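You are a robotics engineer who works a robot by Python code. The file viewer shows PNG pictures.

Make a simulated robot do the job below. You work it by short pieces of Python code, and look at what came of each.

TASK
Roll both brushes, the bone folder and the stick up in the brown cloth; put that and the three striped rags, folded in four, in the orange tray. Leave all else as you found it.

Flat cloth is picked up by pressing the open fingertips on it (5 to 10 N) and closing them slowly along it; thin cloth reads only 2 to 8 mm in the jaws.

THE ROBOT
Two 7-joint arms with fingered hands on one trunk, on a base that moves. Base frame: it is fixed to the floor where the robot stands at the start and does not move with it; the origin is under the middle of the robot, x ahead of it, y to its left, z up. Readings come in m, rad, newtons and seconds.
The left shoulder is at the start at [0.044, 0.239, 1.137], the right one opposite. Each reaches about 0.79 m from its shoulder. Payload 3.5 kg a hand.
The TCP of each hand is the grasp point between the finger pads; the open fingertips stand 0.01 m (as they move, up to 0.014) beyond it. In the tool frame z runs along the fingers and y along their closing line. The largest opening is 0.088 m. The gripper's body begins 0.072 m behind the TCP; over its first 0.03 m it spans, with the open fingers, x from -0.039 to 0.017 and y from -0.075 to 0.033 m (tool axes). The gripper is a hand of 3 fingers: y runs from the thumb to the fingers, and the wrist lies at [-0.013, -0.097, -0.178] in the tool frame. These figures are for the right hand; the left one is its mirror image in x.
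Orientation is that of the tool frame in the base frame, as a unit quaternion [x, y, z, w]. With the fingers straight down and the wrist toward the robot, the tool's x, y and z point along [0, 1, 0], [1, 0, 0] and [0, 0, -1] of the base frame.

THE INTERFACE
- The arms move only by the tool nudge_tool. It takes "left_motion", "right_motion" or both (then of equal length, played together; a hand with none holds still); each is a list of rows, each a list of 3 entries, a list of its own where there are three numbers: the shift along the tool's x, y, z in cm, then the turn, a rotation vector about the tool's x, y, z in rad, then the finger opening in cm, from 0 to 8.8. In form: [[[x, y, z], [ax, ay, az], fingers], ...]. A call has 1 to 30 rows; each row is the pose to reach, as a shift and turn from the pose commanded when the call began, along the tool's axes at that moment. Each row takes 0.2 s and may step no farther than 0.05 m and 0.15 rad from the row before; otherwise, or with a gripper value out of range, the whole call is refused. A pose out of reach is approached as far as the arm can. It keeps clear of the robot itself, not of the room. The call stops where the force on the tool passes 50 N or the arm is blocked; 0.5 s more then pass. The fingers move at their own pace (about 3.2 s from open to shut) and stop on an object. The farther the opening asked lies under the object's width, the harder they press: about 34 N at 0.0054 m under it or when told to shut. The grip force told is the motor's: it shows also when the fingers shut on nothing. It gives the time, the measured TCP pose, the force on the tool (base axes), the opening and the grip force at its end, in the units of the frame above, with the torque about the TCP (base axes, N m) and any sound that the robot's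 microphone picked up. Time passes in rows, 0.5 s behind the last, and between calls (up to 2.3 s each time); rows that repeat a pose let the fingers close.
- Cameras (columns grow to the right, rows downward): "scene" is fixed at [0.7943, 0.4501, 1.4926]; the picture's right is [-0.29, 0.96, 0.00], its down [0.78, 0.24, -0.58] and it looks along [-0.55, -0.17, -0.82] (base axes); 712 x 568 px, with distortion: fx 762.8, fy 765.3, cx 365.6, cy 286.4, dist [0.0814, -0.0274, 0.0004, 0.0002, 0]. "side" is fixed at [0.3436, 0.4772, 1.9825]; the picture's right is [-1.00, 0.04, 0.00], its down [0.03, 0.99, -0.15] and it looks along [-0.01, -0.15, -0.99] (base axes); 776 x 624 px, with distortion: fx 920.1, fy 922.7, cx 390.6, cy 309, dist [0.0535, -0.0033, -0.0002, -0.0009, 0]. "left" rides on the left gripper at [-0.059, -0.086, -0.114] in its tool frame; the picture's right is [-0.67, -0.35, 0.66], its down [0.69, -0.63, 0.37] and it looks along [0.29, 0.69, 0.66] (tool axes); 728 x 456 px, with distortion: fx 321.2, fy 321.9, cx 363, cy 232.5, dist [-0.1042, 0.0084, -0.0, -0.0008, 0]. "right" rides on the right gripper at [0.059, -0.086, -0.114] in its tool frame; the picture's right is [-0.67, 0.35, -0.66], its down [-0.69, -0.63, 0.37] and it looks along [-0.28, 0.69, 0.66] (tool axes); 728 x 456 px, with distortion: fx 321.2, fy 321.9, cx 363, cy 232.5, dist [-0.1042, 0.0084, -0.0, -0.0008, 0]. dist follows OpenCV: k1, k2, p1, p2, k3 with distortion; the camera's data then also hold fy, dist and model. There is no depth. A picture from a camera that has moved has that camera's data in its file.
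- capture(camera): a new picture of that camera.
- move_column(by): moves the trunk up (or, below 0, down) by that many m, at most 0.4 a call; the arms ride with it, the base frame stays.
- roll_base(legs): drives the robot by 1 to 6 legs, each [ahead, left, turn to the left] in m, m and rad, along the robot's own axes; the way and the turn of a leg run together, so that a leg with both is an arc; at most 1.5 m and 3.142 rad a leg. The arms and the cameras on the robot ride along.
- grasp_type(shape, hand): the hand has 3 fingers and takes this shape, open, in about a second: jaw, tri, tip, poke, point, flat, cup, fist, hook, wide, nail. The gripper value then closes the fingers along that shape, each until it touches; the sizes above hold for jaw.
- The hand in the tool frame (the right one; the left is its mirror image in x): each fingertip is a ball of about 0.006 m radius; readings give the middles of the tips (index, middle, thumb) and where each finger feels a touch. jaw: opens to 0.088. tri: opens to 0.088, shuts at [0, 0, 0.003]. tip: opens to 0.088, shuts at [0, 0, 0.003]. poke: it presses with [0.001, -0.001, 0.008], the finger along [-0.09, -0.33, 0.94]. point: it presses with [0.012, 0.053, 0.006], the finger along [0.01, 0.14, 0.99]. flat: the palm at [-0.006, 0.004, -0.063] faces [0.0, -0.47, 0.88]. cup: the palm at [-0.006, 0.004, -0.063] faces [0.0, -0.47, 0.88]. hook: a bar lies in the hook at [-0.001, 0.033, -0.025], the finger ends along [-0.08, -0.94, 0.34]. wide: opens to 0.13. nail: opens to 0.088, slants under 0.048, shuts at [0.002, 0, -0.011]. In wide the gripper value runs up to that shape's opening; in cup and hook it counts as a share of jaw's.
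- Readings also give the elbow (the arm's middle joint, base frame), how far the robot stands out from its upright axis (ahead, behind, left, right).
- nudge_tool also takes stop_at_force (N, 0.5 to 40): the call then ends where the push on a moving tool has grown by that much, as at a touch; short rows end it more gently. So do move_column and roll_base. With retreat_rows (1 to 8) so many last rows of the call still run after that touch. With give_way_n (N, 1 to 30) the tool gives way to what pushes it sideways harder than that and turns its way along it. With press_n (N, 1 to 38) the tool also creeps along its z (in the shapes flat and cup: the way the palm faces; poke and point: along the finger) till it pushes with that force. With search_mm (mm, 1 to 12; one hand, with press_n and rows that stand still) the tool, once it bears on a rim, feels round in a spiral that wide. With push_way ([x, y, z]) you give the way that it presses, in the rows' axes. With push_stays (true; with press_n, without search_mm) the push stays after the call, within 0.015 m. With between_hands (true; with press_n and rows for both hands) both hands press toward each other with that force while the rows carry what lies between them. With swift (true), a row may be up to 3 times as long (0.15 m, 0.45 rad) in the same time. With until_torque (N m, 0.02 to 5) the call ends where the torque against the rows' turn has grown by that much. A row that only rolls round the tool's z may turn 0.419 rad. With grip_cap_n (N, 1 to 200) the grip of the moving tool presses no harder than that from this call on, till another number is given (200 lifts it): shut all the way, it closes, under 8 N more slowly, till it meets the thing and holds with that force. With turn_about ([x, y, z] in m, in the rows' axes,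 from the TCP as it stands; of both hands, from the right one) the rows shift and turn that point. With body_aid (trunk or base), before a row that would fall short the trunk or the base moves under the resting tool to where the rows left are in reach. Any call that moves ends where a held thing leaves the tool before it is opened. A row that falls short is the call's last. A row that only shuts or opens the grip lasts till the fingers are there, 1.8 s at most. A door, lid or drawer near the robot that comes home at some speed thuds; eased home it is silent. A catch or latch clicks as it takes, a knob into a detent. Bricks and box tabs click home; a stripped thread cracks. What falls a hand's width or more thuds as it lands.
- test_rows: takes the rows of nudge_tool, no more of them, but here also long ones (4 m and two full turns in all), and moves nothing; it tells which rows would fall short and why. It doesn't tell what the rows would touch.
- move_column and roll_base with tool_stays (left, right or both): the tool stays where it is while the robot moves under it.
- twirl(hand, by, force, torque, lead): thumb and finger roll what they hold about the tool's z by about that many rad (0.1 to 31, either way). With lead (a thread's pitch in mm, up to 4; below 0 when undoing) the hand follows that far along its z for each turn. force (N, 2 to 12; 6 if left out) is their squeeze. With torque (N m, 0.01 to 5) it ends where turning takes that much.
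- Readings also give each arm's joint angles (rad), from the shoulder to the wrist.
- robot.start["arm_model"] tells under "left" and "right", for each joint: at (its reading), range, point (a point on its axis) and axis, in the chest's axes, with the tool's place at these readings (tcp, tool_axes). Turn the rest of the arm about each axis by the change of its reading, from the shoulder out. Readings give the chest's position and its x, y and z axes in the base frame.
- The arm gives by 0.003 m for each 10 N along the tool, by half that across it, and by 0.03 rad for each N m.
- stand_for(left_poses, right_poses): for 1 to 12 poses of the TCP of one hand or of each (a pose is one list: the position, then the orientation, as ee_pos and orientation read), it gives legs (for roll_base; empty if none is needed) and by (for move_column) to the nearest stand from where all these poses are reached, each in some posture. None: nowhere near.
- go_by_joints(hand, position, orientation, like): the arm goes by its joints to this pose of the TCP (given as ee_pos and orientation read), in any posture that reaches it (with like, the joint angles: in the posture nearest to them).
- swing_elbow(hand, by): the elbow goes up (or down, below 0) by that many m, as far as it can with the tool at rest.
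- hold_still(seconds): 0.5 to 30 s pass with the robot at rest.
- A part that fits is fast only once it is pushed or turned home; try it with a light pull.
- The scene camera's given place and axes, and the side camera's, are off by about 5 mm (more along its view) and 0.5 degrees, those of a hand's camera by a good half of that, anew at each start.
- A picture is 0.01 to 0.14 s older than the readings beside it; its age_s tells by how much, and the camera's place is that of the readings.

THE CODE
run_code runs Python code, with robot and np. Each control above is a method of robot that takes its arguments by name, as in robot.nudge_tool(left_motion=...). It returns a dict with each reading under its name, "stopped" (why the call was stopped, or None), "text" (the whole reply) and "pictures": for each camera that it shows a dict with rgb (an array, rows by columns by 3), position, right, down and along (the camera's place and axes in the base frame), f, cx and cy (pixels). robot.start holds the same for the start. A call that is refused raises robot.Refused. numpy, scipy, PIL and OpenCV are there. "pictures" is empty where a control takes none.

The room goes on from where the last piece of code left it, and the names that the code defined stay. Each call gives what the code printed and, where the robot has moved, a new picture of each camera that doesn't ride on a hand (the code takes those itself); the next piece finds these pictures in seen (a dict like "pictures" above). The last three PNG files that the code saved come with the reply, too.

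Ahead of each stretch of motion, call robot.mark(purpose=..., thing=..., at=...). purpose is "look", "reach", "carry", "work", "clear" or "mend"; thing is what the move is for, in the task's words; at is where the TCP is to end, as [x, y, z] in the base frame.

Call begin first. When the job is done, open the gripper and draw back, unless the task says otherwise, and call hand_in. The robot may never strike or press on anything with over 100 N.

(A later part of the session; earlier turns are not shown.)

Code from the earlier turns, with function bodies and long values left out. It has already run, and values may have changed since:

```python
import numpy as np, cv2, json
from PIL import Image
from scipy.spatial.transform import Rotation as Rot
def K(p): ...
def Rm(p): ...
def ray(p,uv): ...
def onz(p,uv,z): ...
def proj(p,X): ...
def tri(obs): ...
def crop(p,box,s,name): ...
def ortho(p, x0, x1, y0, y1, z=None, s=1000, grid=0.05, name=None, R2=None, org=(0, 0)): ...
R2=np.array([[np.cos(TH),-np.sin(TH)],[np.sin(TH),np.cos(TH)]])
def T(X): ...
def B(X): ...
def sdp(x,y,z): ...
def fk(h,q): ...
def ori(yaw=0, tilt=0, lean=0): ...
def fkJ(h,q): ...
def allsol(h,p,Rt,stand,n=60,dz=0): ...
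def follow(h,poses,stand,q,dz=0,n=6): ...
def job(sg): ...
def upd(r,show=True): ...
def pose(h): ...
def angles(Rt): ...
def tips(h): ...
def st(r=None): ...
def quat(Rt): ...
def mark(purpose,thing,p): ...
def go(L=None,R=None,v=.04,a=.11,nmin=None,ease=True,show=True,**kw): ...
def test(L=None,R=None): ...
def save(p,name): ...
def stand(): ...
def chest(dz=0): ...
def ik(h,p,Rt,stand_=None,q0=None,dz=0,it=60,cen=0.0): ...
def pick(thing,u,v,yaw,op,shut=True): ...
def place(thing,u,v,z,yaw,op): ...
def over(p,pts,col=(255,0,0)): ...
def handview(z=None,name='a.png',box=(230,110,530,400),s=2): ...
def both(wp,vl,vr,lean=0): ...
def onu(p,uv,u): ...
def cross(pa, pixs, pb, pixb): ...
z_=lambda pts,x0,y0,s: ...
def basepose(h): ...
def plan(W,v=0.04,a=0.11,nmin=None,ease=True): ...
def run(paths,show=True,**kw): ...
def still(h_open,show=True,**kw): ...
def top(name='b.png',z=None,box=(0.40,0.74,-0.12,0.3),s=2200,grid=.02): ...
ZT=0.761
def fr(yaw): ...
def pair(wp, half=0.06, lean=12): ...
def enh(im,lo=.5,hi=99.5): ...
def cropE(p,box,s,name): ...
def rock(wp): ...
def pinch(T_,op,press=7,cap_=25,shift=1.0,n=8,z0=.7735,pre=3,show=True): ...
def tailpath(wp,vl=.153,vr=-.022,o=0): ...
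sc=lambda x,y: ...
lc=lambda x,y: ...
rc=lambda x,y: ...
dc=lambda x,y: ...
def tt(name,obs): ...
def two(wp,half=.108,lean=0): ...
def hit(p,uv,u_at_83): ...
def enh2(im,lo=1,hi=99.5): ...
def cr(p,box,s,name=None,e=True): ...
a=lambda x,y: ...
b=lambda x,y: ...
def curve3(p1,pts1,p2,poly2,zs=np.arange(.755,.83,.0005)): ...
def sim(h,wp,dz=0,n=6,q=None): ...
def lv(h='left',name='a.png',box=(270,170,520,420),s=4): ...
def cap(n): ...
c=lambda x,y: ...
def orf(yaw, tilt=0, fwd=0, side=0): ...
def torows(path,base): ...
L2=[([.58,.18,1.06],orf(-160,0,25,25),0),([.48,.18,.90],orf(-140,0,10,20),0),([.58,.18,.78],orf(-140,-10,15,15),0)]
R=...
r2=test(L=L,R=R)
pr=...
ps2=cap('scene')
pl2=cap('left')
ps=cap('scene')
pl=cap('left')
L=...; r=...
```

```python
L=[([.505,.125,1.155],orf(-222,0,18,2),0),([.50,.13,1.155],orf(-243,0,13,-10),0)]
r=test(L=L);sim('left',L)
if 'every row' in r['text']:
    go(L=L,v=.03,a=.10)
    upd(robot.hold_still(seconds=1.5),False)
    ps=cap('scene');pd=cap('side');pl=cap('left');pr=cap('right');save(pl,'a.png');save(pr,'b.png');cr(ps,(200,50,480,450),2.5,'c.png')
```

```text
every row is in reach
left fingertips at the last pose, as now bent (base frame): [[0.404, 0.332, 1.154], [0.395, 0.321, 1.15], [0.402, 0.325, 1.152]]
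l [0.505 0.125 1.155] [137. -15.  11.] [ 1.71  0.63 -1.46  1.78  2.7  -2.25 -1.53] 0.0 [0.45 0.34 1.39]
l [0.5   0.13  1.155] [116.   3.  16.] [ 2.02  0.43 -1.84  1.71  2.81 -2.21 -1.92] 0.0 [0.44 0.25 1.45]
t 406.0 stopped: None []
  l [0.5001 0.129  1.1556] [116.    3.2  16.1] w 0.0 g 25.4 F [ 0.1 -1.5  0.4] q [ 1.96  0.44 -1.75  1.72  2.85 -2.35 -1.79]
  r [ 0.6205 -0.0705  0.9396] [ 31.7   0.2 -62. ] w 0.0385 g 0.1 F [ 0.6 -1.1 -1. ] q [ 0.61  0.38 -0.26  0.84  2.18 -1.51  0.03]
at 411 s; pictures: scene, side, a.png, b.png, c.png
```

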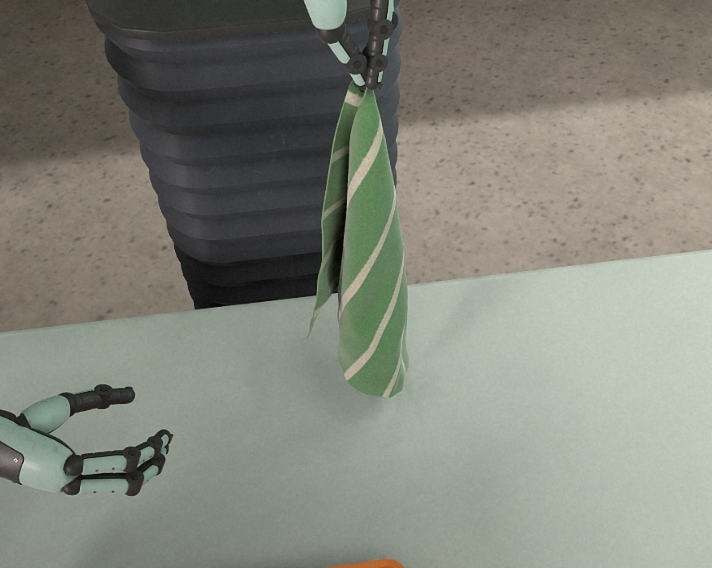

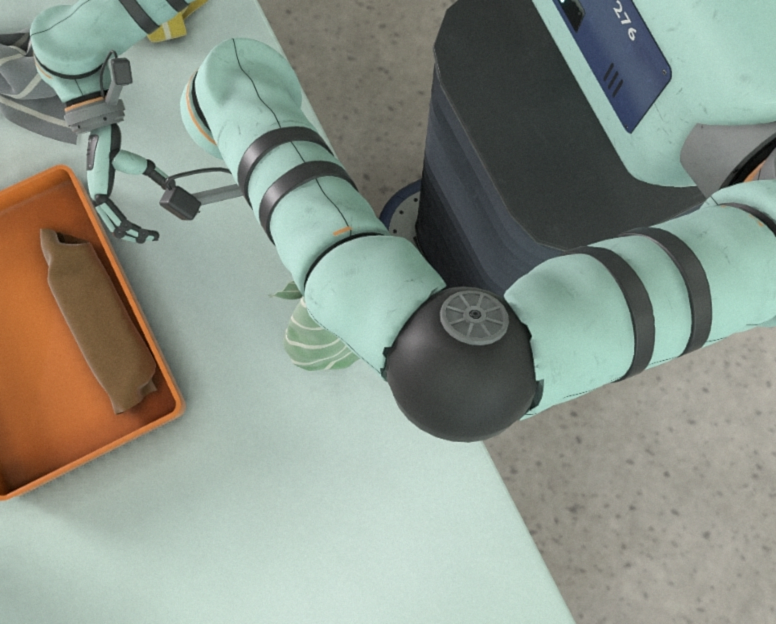

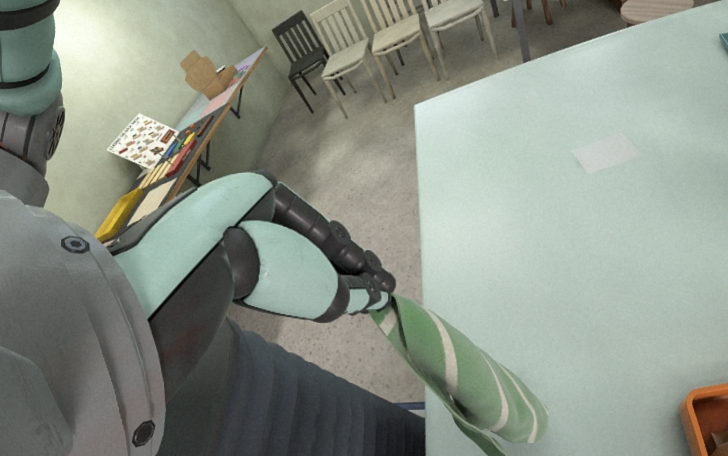

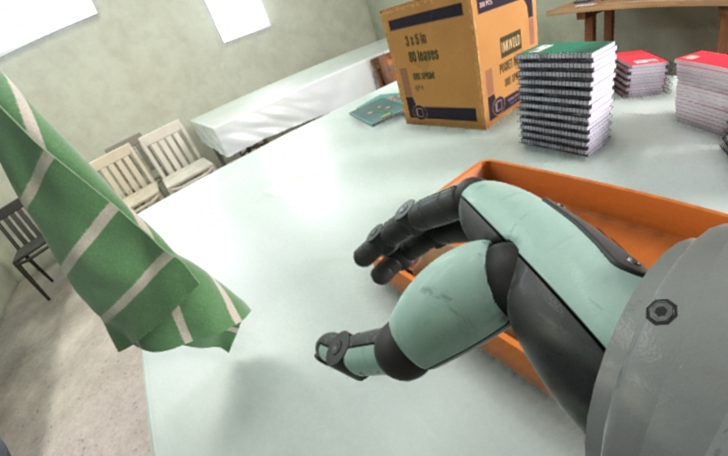

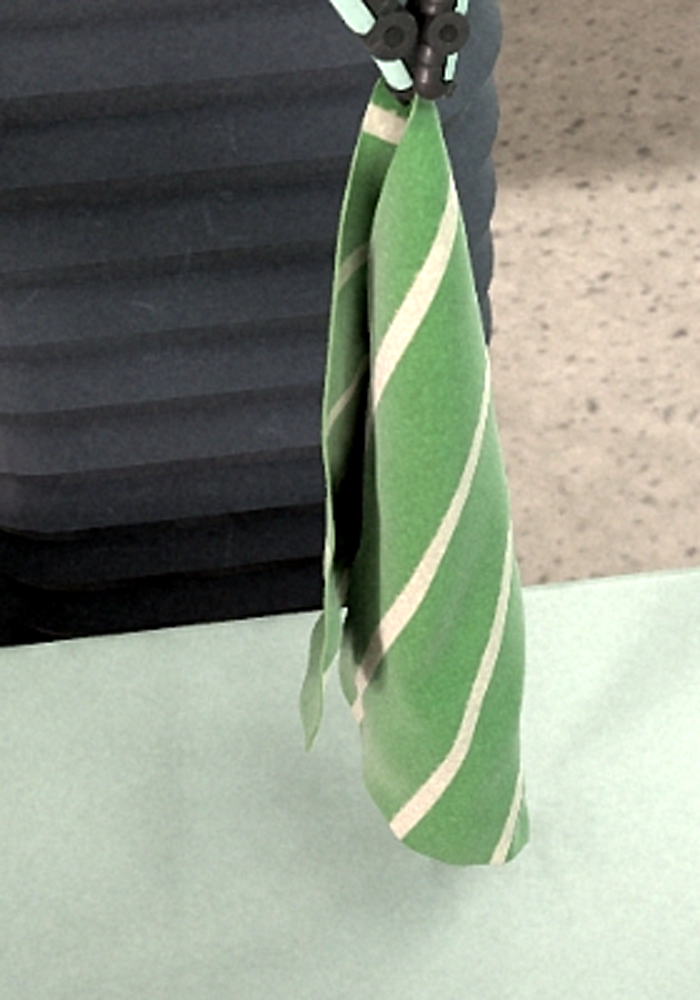

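```python
cr(pr,(90,190,270,370),5,'a.png');cr(ps,(290,240,370,380),6,'b.png');cr(pd,(250,260,340,380),6,'c.png')
tt('D',[(ps,(307.3,349.5)),(pr,(199,281)),(pd,(268,296))])
tt('D2',[(ps,(307.3,349.5)),(pd,(268,296))])
```

```text
D [0.5574 0.0648 0.9183] [array([-0.4, -4. ]), array([2.8, 1.2]), array([-1.2,  1.2])]
D2 [0.5563 0.0636 0.9104] [array([-1.3, -0.3]), array([0.2, 1. ])]
at 411 s; pictures: a.png, b.png, c.png
```

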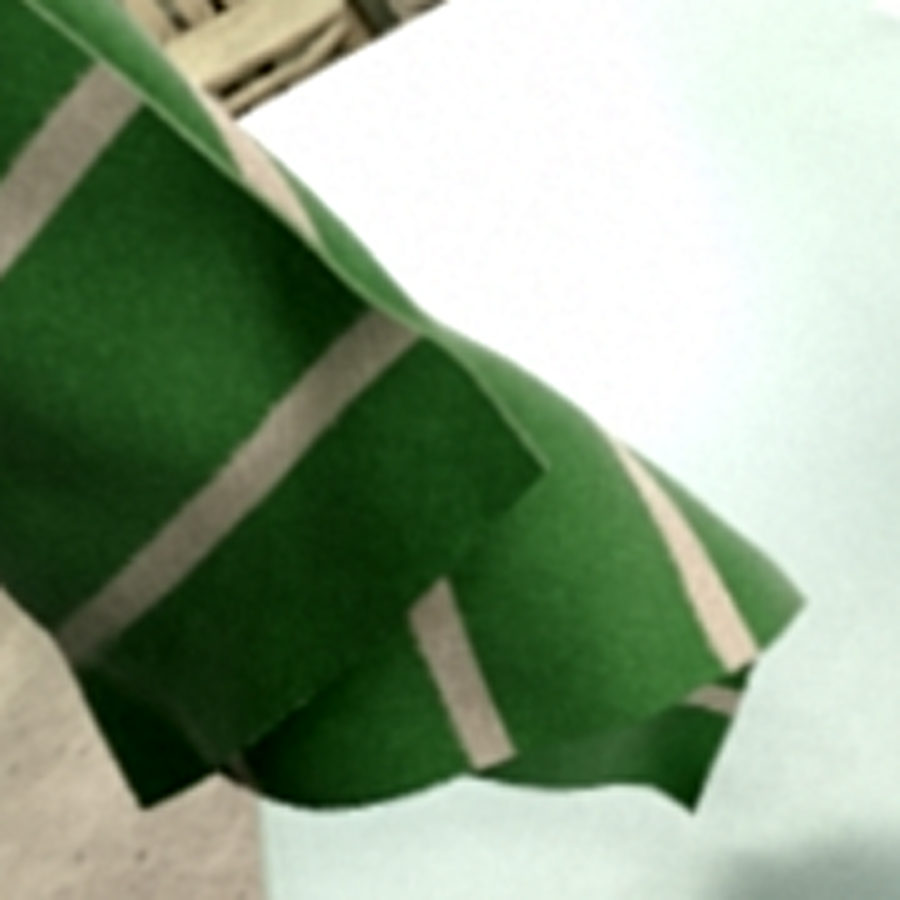

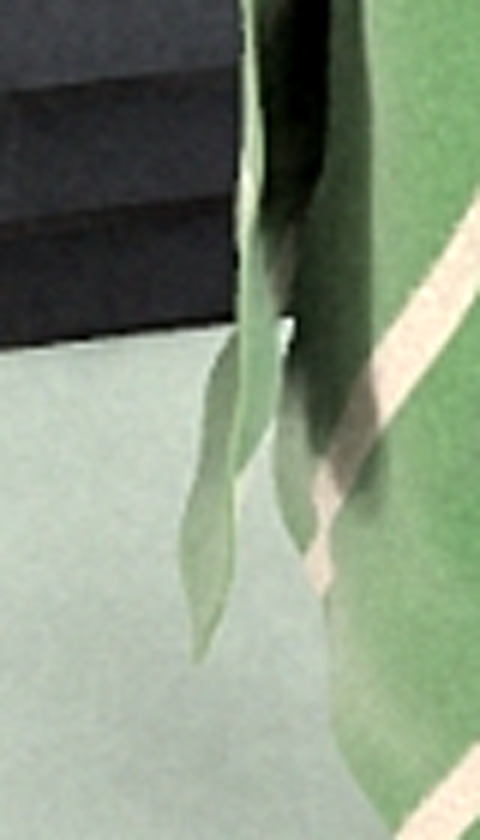

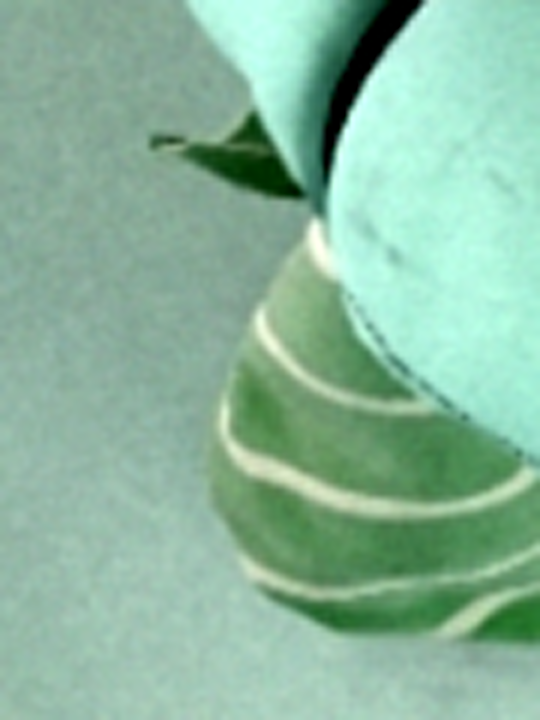

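```python
RD=ori(55,0,-62);GD=np.array([.5385,.071,.927]);pre=GD-.045*RD[:,2]
R=[([.605,-.005,.95],ori(45,0,-62),.032),(pre,RD,.032)]
r=test(R=R+[(GD,RD,.032)]);sim('right',R+[(GD,RD)])
if 'every row' in r['text']:
    mark('reach','green striped rag',GD)
    go(R=R,v=.03)
    ps=cap('scene');pd=cap('side');pr=cap('right')
    t_=tips('right');t2=t_+(GD-pose('right')[0])
    def ov(p):
        im=over(p,t_);im=over(dict(p,rgb=im),t2,(0,255,255));return dict(rgb=im)
    cr(ov(pr),(180,160,440,420),3.5,'a.png');cr(ov(ps),(230,260,380,410),6,'b.png');cr(ov(pd),(190,220,340,380),6,'c.png')
```

```text
every row is in reach
right fingertips at the last pose, as now bent (base frame): [[0.458, 0.317, 0.93], [0.464, 0.315, 0.917], [0.452, 0.265, 0.926]]
r [ 0.605 -0.005  0.95 ] [ 45.  -0. -62.] [ 0.76  0.22 -0.23  0.66  2.12 -1.7   0.03] 0.0 [ 0.38 -0.22  1.11]
r [0.571 0.048 0.948] [ 55.  -0. -62.] [ 0.79  0.1  -0.21  0.62  2.06 -1.8   0.04] 0.0 [ 0.38 -0.18  1.11]
r [0.538 0.071 0.927] [ 55.  -0. -62.] [ 0.66  0.05 -0.23  0.78  1.97 -1.75  0.06] 0.0 [ 0.35 -0.18  1.08]
t 413.1 stopped: None []
  l [0.4999 0.1299 1.1551] [116.2   3.2  16.1] w 0.0 g 24.8 F [-0.2 -2.6  0.5] q [ 1.95  0.44 -1.75  1.72  2.85 -2.35 -1.79]
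  r [0.5706 0.0487 0.9481] [ 55.3  -0.2 -62. ] w 0.0315 g 0.0 F [ 1.6 -2.3  1. ] q [ 0.8   0.15 -0.39  0.65  2.19 -1.74  0.02]
at 413 s; pictures: scene, side, a.png, b.png, c.png
```

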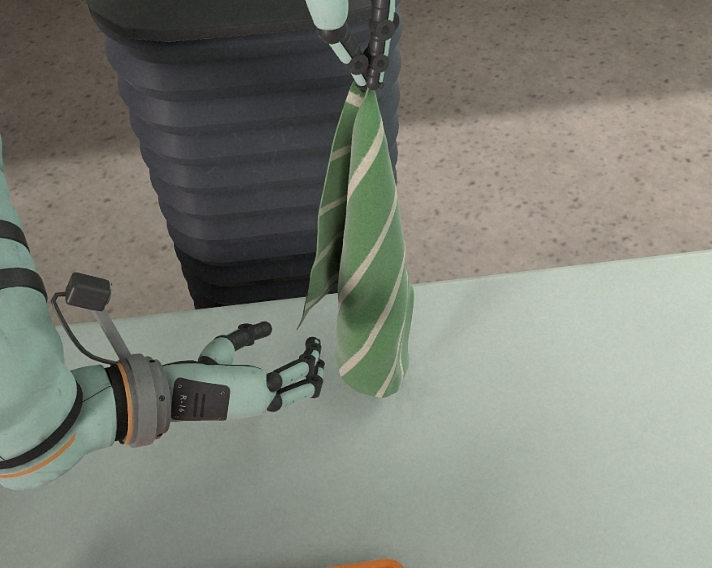

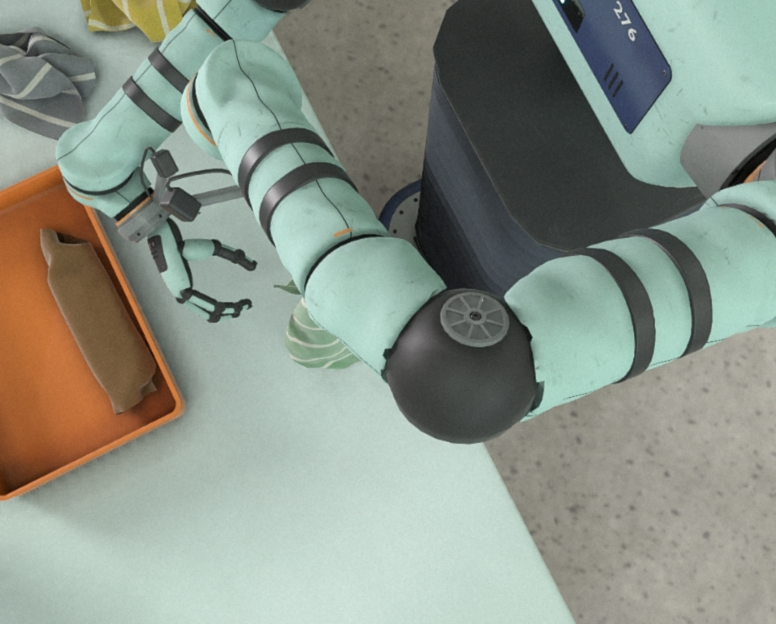

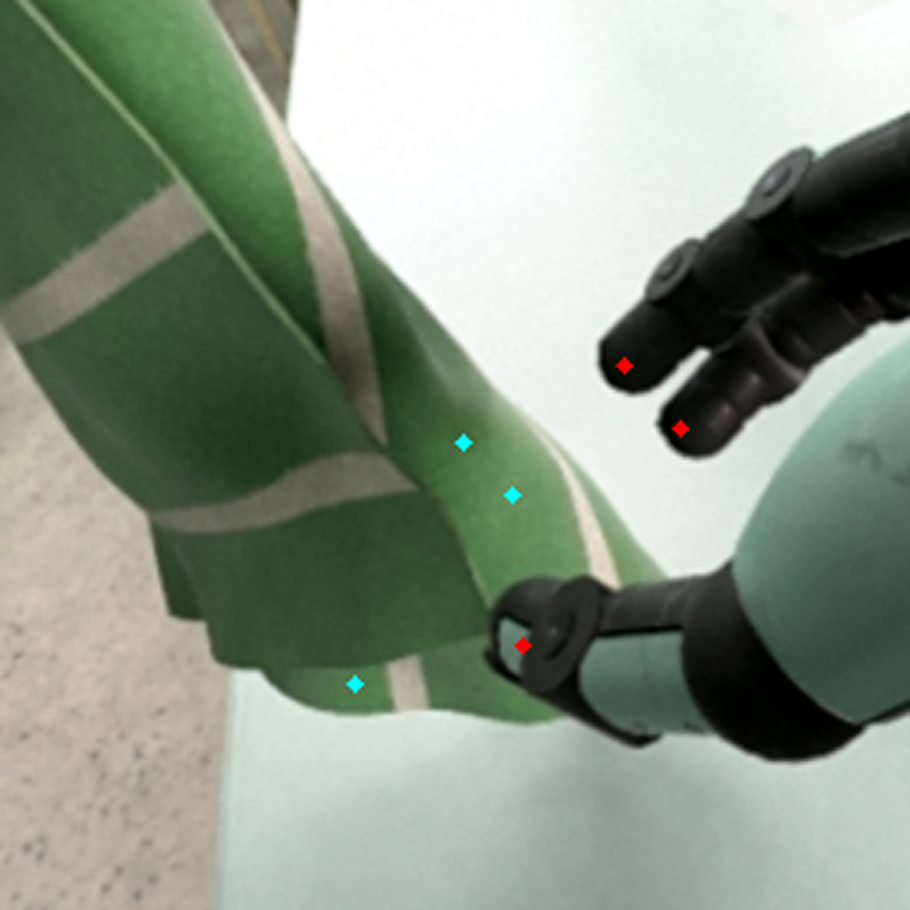

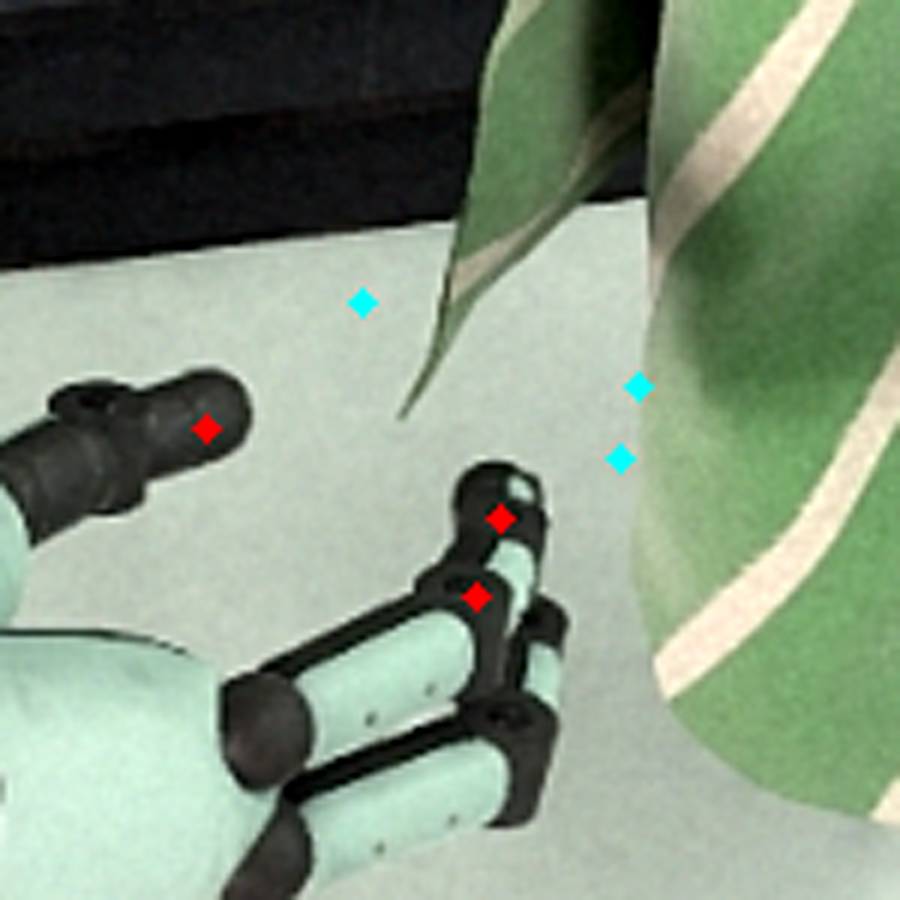

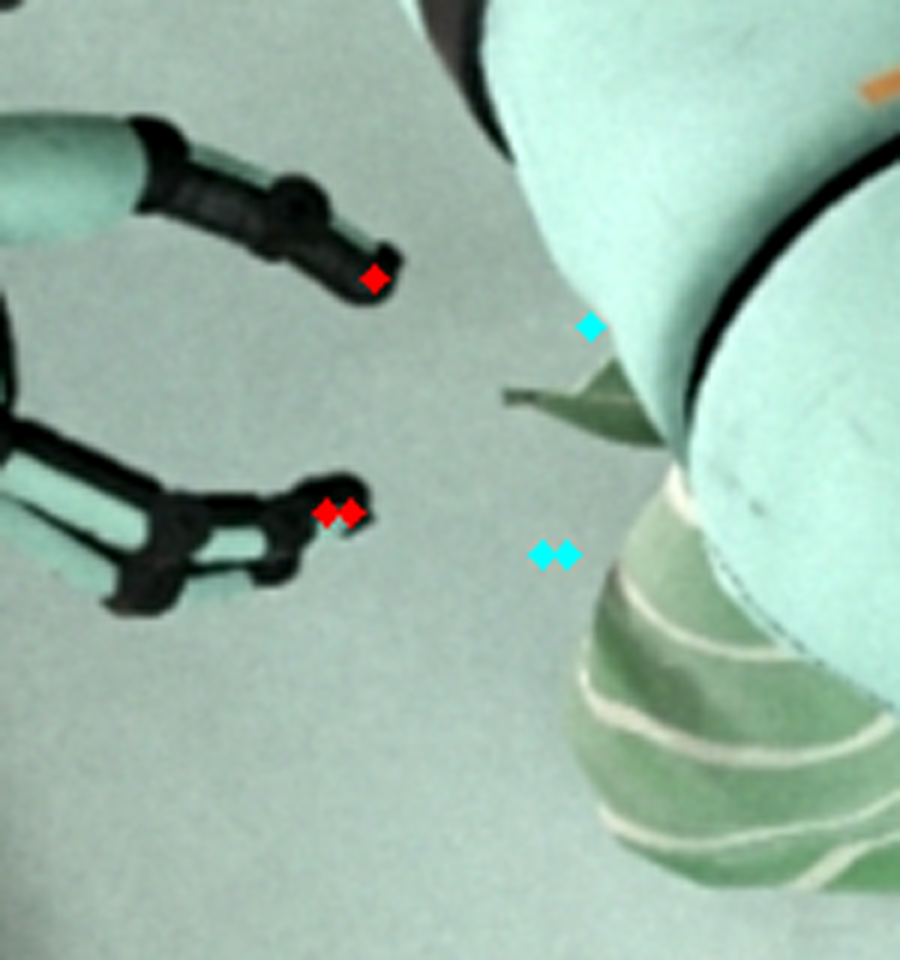

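```python
tt('D',[(ps,(296.5,329.5)),(pd,(273.3,285.7))])
GD=np.array([.5325,.067,.927])
go(R=[(GD,RD,.032),(GD,RD,0)],v=.02,nmin=[2,6],grip_cap_n=30)
ps=cap('scene');pd=cap('side');pr=cap('right')
cr(pr,(180,160,440,420),3.5,'a.png');cr(ps,(230,260,380,410),6,'b.png');cr(pd,(190,220,340,380),6,'c.png')
```

```text
D [0.5445 0.0574 0.9256] [array([0.1, 0. ]), array([-0. , -0.1])]
t 416.4 stopped: None []
  l [0.5001 0.1296 1.155 ] [116.2   3.2  16.1] w 0.0 g 24.5 F [-0.3 -2.4  0.5] q [ 1.95  0.44 -1.75  1.72  2.85 -2.35 -1.79]
  r [0.5328 0.0668 0.9273] [ 54.8   0.3 -62.2] w 0.0 g 29.7 F [ 2.4  0.5 -0.2] q [ 0.64  0.15 -0.42  0.87  2.11 -1.64  0.05]
at 419 s; pictures: scene, side, a.png, b.png, c.png
```

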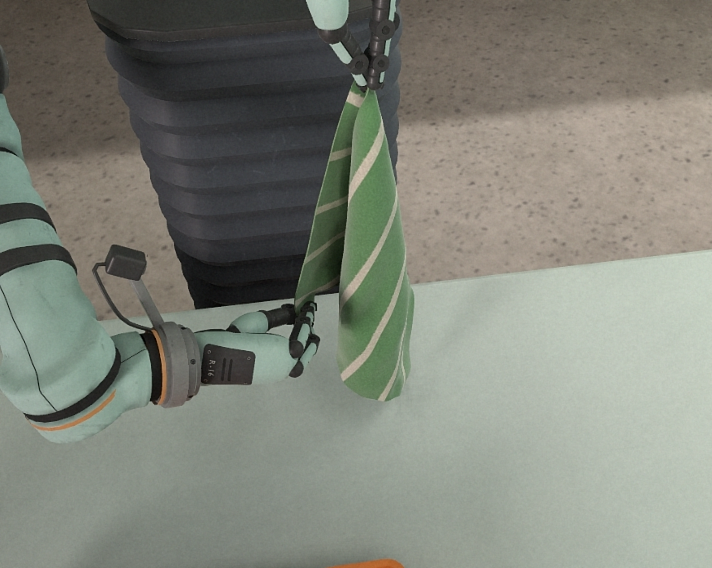

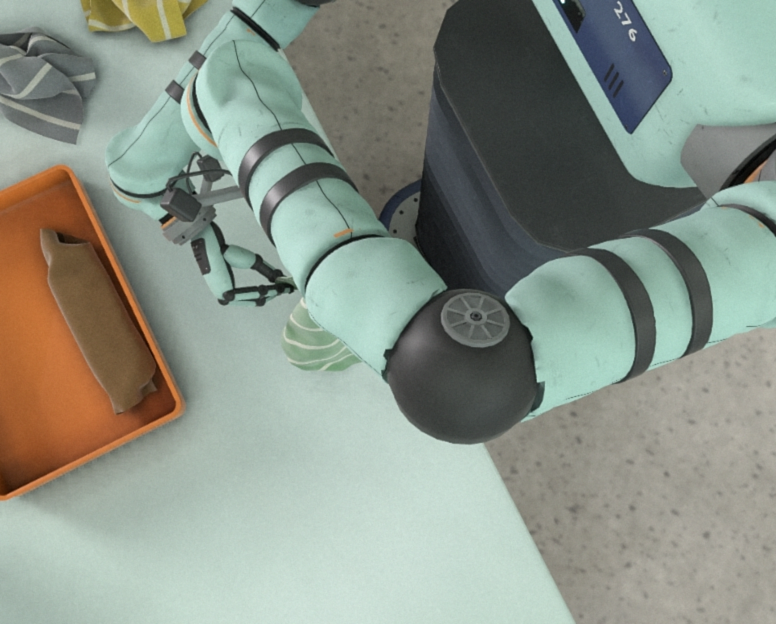

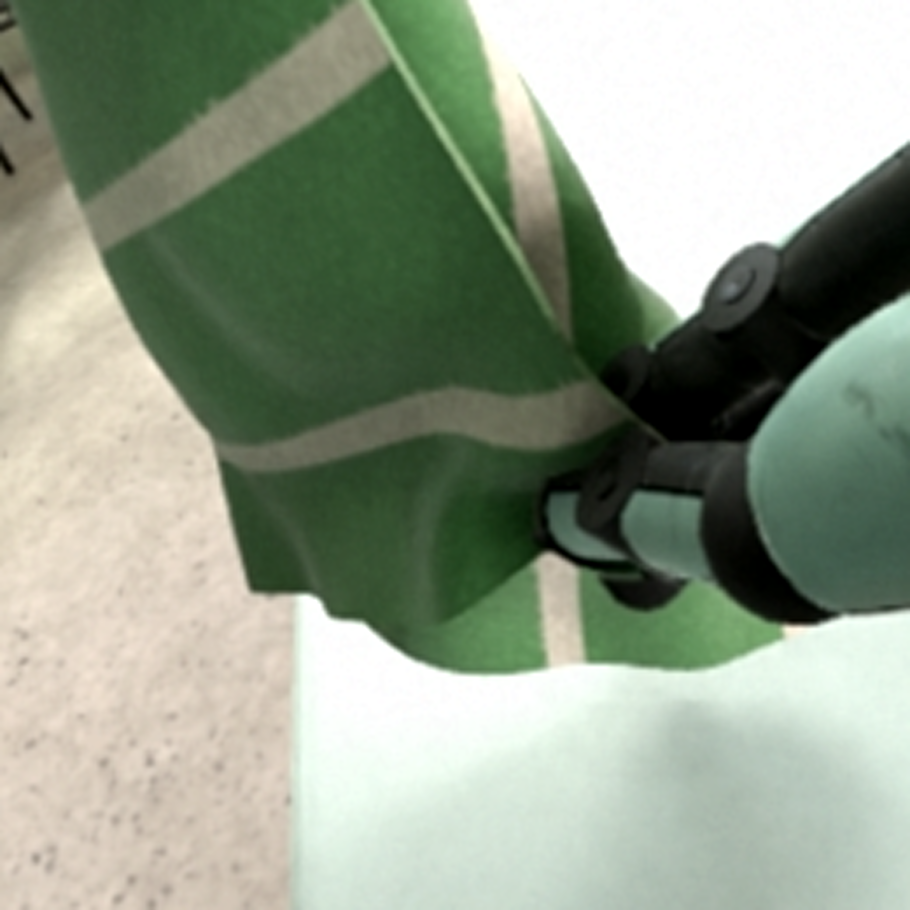

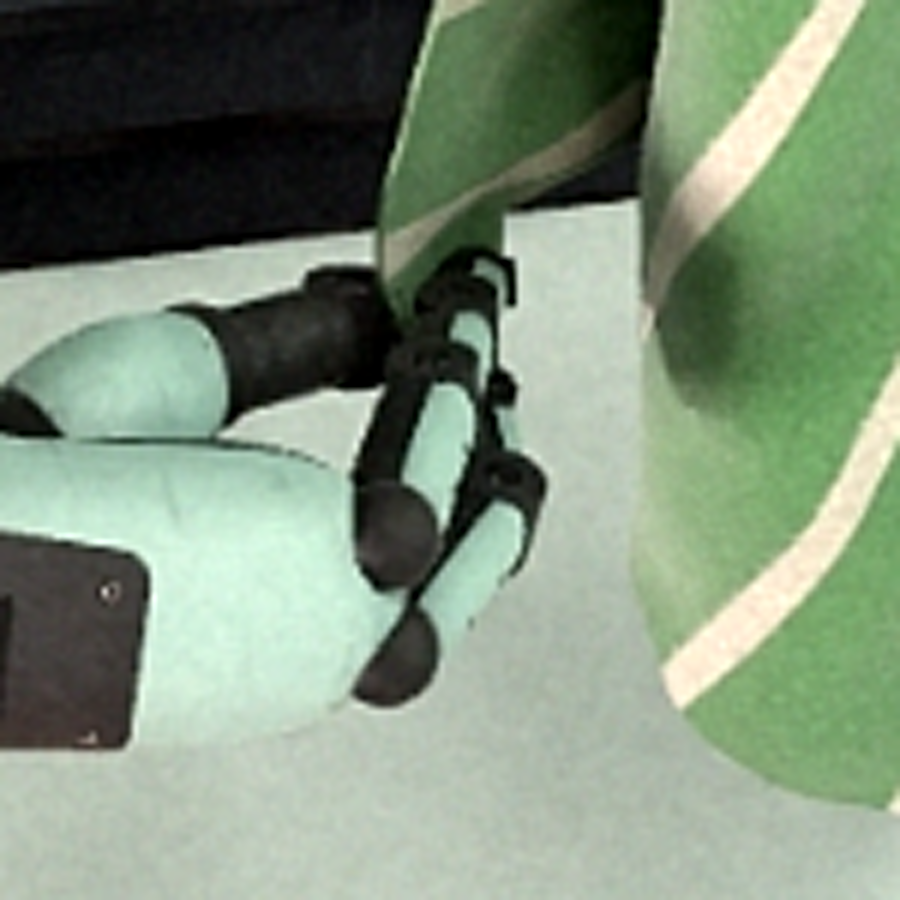

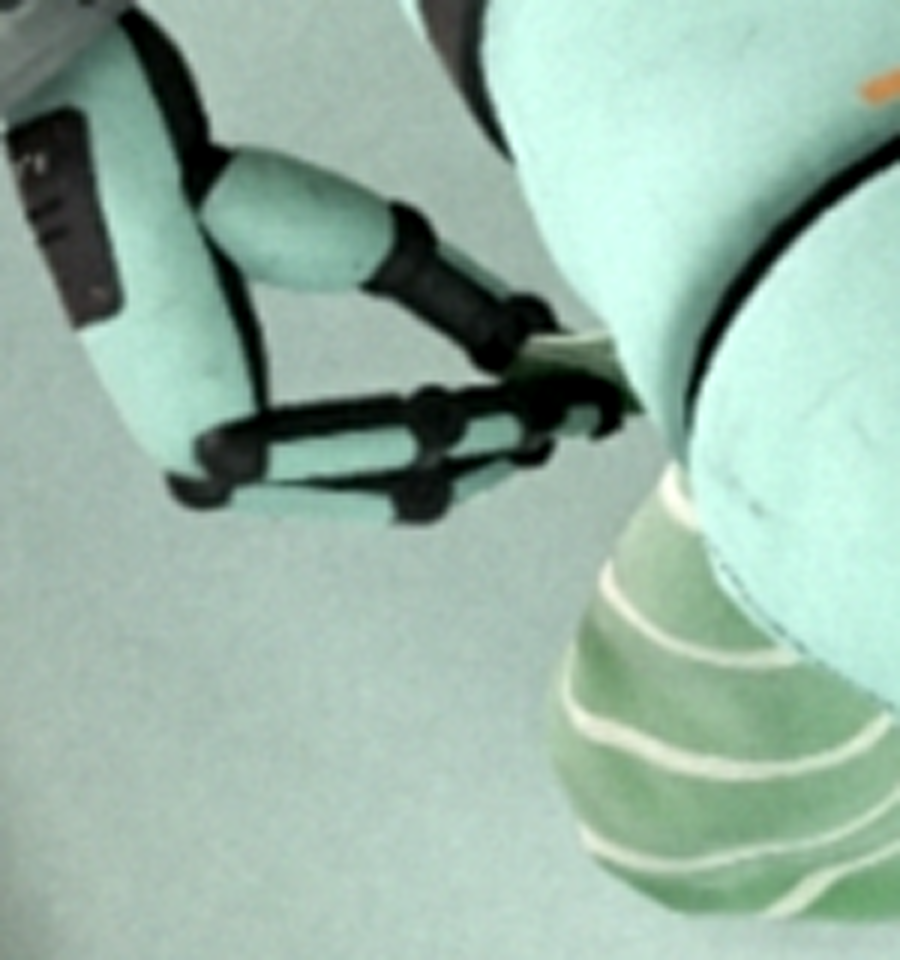

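```python
L=[([.505,.15,1.135],orf(-222,0,16,5),0),([.515,.17,1.105],orf(-200,0,18,20),0),([.52,.176,1.085],orf(-182,0,18,32),0)]
R=[([.54,.015,.955],ori(45,0,-50),0),([.535,-.04,1.025],ori(32,0,-32),0),([.52,-.056,1.085],ori(20,0,-15),0)]
P=plan(dict(left=L,right=R),.025,.10);print([round(np.linalg.norm(a_[0]-b_[0]),3) for a_,b_ in zip(P['left'],P['right'])])
r=test(L=L,R=R);sim('left',L);sim('right',R)
if 'every row' in r['text'] and max(np.linalg.norm(a_[0]-b_[0]) for a_,b_ in zip(P['left'],P['right']))<.2395:
    mark('work','green striped rag',(.52,.176,1.085))
    run(P)
    upd(robot.hold_still(seconds=1),False)
    ps=cap('scene');pd=cap('side');pl=cap('left');pr=cap('right');Image.fromarray(np.hstack([pl['rgb'],pr['rgb']])).save('a.png');cr(ps,(60,80,520,440),2.5,'c.png')
```

```text
[np.float64(0.238), np.float64(0.235), np.float64(0.233), np.float64(0.23), np.float64(0.229), np.float64(0.227), np.float64(0.225), np.float64(0.224), np.float64(0.224), np.float64(0.225), np.float64(0.226), np.float64(0.226), np.float64(0.226), np.float64(0.228), np.float64(0.231), np.float64(0.232)]
every row is in reach
left fingertips at the last pose, as now bent (base frame): [[0.399, 0.382, 1.08], [0.404, 0.37, 1.088], [0.403, 0.377, 1.084]]
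right fingertips at the last pose, as now bent (base frame): [[0.492, 0.173, 1.084], [0.496, 0.156, 1.083], [0.49, 0.166, 1.083]]
l [0.505 0.15  1.135] [138. -15.   7.] [ 1.8   0.73 -1.64  1.84  2.6  -1.96 -1.81] 0.0 [0.44 0.36 1.42]
l [0.515 0.17  1.105] [166. -23. -14.] [ 1.48  0.98 -1.43  1.89  2.45 -1.66 -1.87] 0.0 [0.41 0.45 1.36]
l [0.52  0.176 1.085] [-172.  -16.  -33.] [ 1.17  1.07 -1.2   1.85  2.49 -1.48 -1.97] 0.0 [0.38 0.49 1.3 ]
r [0.54  0.015 0.955] [ 45.  -0. -50.] [ 0.47  0.33 -0.4   1.36  1.87 -1.48  0.27] 0.0 [ 0.31 -0.27  1.06]
r [ 0.535 -0.04   1.025] [ 32.  -0. -32.] [ 0.4   0.58 -0.4   1.92  1.53 -1.44  0.74] 0.0 [ 0.28 -0.34  1.08]
r [ 0.52  -0.056  1.085] [ 20.  -0. -15.] [ 0.55  0.73 -0.51  2.25  1.33 -1.75  1.35] 0.0 [ 0.32 -0.36  1.12]
t 423.8 stopped: None []
  l [0.5196 0.1765 1.0851] [-171.9  -16.4  -33.1] w 0.0 g 25.1 F [-0.7 -3.3  2.8] q [ 1.18  1.08 -1.22  1.86  2.49 -1.46 -1.97]
  r [ 0.5205 -0.055   1.0852] [ 20.2  -0.2 -15. ] w 0.0 g 30.4 F [-1.6  1.2 -1.4] q [ 0.54  0.72 -0.5   2.26  1.34 -1.76  1.35]
at 425 s; pictures: scene, side, a.png, c.png
```

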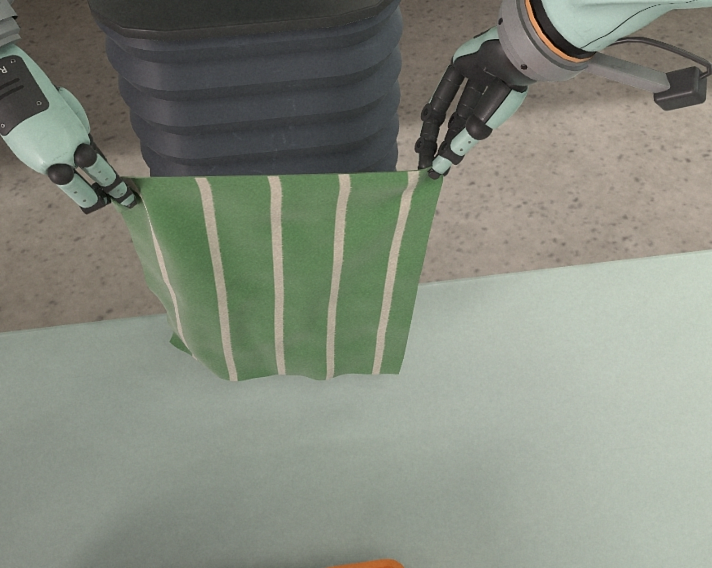

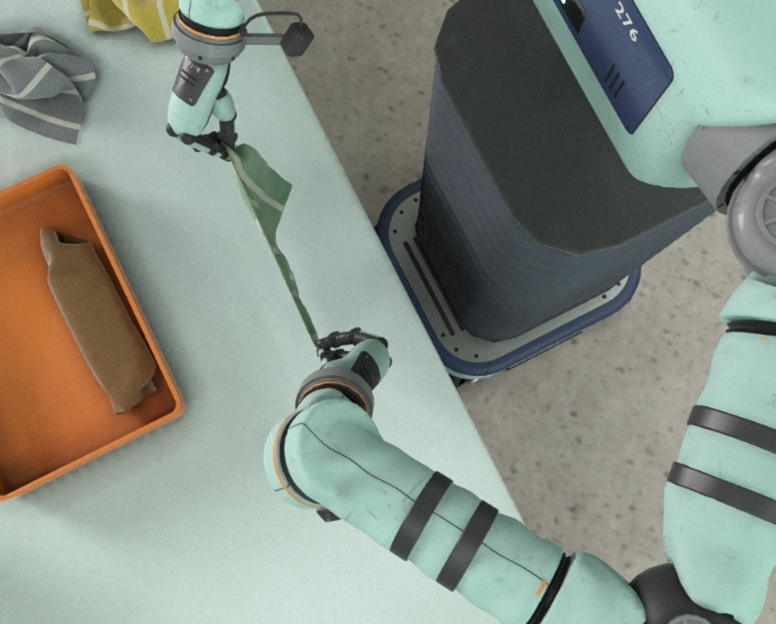

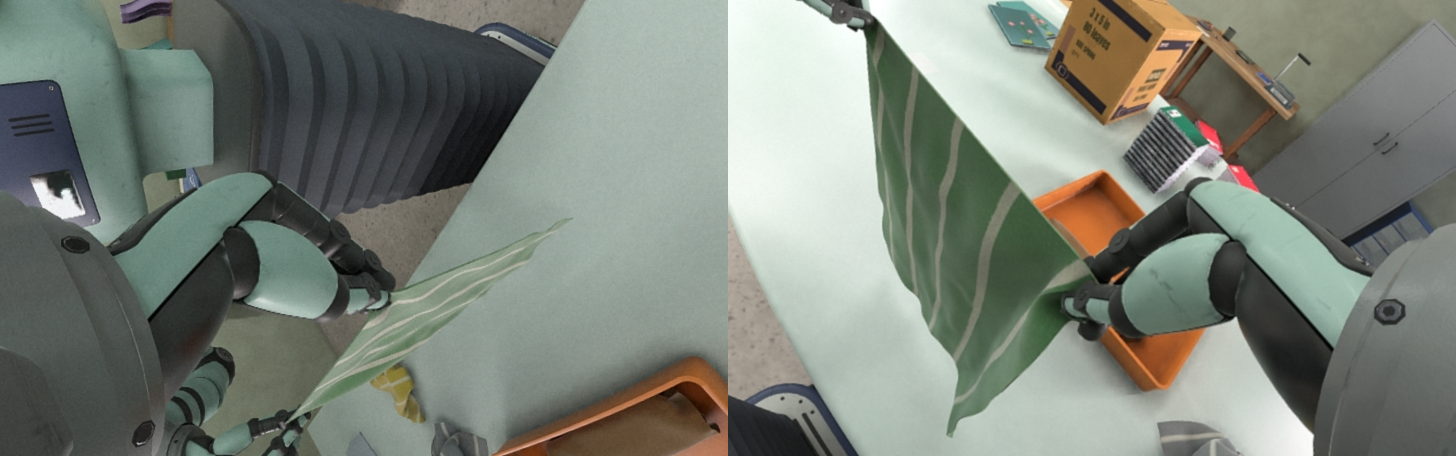

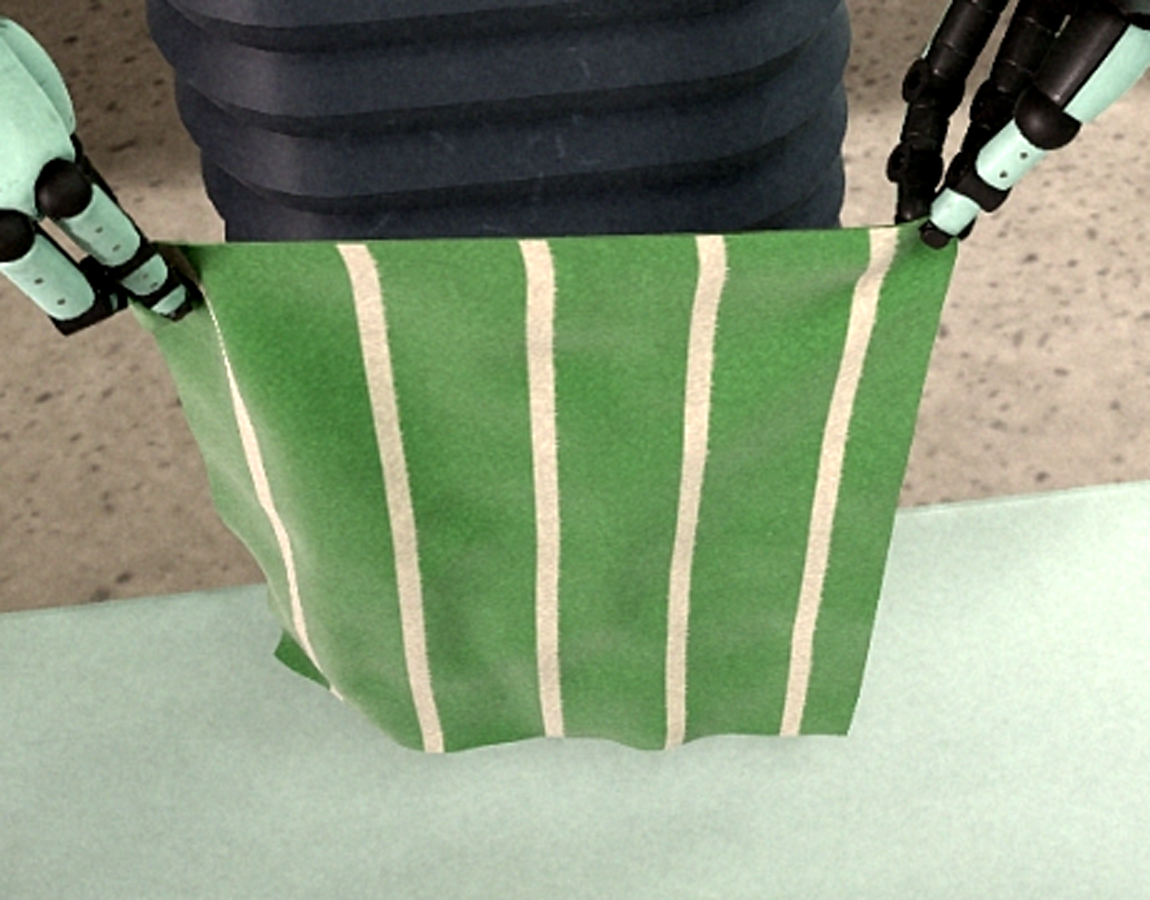

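```python
tt('B',[(ps,(399,373.5)),(pl,(572,218.5))]);tt('C',[(ps,(169.5,341.5)),(pd,(292,185)),(pr,(222,436))])
tt('mid bottom',[(ps,(281,374.5)),(pr,(186,290))])
print(tips('left').round(4),tips('right').round(4))
```

```text
B [0.5313 0.1529 0.803 ] [array([-1.7, -1.8]), array([ 2.6, -0. ])]
C [ 0.4711 -0.0744  0.8172] [array([ 0.5, -0.8]), array([-1.5,  1. ]), array([-0.9,  1.9])]
mid bottom [0.5309 0.0541 0.8449] [array([ 17.1, -12. ]), array([15.7,  9.9])]
[[0.521  0.1795 1.0797]
 [0.5212 0.1674 1.0872]
 [0.523  0.1745 1.0843]] [[ 0.5207 -0.0469  1.083 ]
 [ 0.5126 -0.0658  1.0867]
 [ 0.517  -0.0523  1.0835]]
at 425 s; pictures: none, as the robot has not moved
```

```python
wp=[(.508,1.06,18,0),(.521,1.035,20,2),(.568,.99,26,6),(.622,.94,34,10),(.668,.894,40,14)]
L=[([u,.176,z],orf(-182,0,f,30),0) for u,z,f,t in wp];R=[([u,-.056,z-.005],ori(20,t,-15),0) for u,z,f,t in wp]
wp2=[(.62,.886,40,14),(.57,.855,38,14),(.535,.81,36,14),(.525,.778,35,14)]
L2=[([u,.176,z],orf(-182,0,f,30),0) for u,z,f,t in wp2];R2_=[([u,-.056,z-.002],ori(30,t,-15),0) for u,z,f,t in wp2]
r=test(L=L+L2,R=R+R2_);sim('left',L+L2);sim('right',R+R2_)
if 'every row' in r['text']:
    go(L=L,R=R,v=.02)
    ps=cap('scene');pd=cap('side');pl=cap('left');pr=cap('right');Image.fromarray(np.hstack([pl['rgb'],pr['rgb']])).save('a.png')
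    ortho(pd,.44,.74,-.16,.26,z=ZT+.002,s=2200,name='b.png',R2=R2,grid=.02);ortho(ps,.44,.74,-.16,.26,z=ZT+.002,s=2200,name='c.png',R2=R2,grid=.02)
```

```text
every row is in reach
left fingertips at the last pose, as now bent (base frame): [[0.402, 0.383, 0.773], [0.408, 0.371, 0.781], [0.407, 0.379, 0.778]]
right fingertips at the last pose, as now bent (base frame): [[0.498, 0.174, 0.774], [0.502, 0.152, 0.774], [0.498, 0.166, 0.773]]
l [0.508 0.176 1.06 ] [-173.  -17.  -31.] [ 1.08  1.04 -1.15  1.88  2.39 -1.5  -1.9 ] 0.0 [0.38 0.49 1.27]
l [0.521 0.176 1.035] [-171.  -18.  -31.] [ 0.99  0.98 -1.08  1.82  2.3  -1.52 -1.91] 0.0 [0.37 0.49 1.24]
l [0.568 0.176 0.99 ] [-168.  -23.  -32.] [ 0.89  0.86 -1.01  1.64  2.12 -1.5  -2.  ] 0.0 [0.37 0.47 1.2 ]
l [0.622 0.176 0.94 ] [-163.  -30.  -34.] [ 0.82  0.7  -0.93  1.4   1.9  -1.42 -2.15] 0.0 [0.37 0.43 1.16]
l [0.668 0.176 0.894] [-159.  -35.  -36.] [ 0.79  0.53 -0.84  1.1   1.74 -1.31 -2.36] 0.0 [0.38 0.39 1.14]
l [0.62  0.176 0.886] [-159.  -35.  -36.] [ 0.66  0.61 -0.84  1.36  1.64 -1.3  -2.23] 0.0 [0.35 0.42 1.12]
l [0.57  0.176 0.855] [-161.  -33.  -35.] [ 0.54  0.63 -0.86  1.47  1.58 -1.26 -2.21] 0.0 [0.32 0.43 1.1 ]
l [0.535 0.176 0.81 ] [-162.  -32.  -35.] [ 0.46  0.6  -0.88  1.44  1.53 -1.2  -2.29] 0.0 [0.29 0.43 1.08]
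l [0.525 0.176 0.778] [-163.  -31.  -34.] [ 0.44  0.55 -0.89  1.33  1.52 -1.15 -2.39] 0.0 [0.29 0.42 1.07]
r [ 0.508 -0.056  1.055] [ 20.  -0. -15.] [ 0.46  0.72 -0.55  2.26  1.22 -1.66  1.3 ] 0.0 [ 0.3  -0.37  1.11]
r [ 0.521 -0.056  1.03 ] [ 20.   2. -15.] [ 0.42  0.71 -0.57  2.19  1.1  -1.53  1.19] 0.0 [ 0.28 -0.36  1.1 ]
r [ 0.568 -0.056  0.985] [ 20.   6. -15.] [ 0.4   0.64 -0.59  1.97  0.95 -1.25  0.95] 0.0 [ 0.28 -0.35  1.09]
r [ 0.622 -0.056  0.935] [ 20.  10. -15.] [ 0.44  0.56 -0.63  1.66  0.87 -0.94  0.71] 0.0 [ 0.29 -0.33  1.08]
r [ 0.668 -0.056  0.889] [ 20.  14. -15.] [ 0.53  0.49 -0.69  1.33  0.88 -0.62  0.45] 0.0 [ 0.32 -0.3   1.08]
r [ 0.62  -0.056  0.884] [ 30.  14. -15.] [ 0.5   0.62 -0.81  1.45  1.09 -0.56  0.26] 0.0 [ 0.31 -0.34  1.09]
r [ 0.57  -0.056  0.853] [ 30.  14. -15.] [ 0.34  0.61 -0.79  1.55  0.94 -0.52  0.29] 0.0 [ 0.26 -0.34  1.07]
r [ 0.535 -0.056  0.808] [ 30.  14. -15.] [ 0.25  0.58 -0.82  1.49  0.87 -0.4   0.21] 0.0 [ 0.24 -0.33  1.06]
r [ 0.525 -0.056  0.776] [ 30.  14. -15.] [ 0.26  0.56 -0.9   1.38  0.88 -0.27  0.14] 0.0 [ 0.24 -0.33  1.05]
t 428.8 stopped: None []
  l [0.6667 0.1755 0.8925] [-159.3  -34.8  -35.9] w 0.0 g 24.7 F [-0.3 -3.6  2.9] q [ 0.94  0.63 -1.19  1.13  1.94 -1.08 -2.41]
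  r [ 0.6685 -0.0574  0.8892] [ 19.9  14.1 -14.6] w 0.0 g 30.1 F [-0.9  2.5 -0.3] q [ 0.48  0.45 -0.61  1.35  0.87 -0.68  0.4 ]
at 429 s; pictures: scene, side, a.png, b.png, c.png
```

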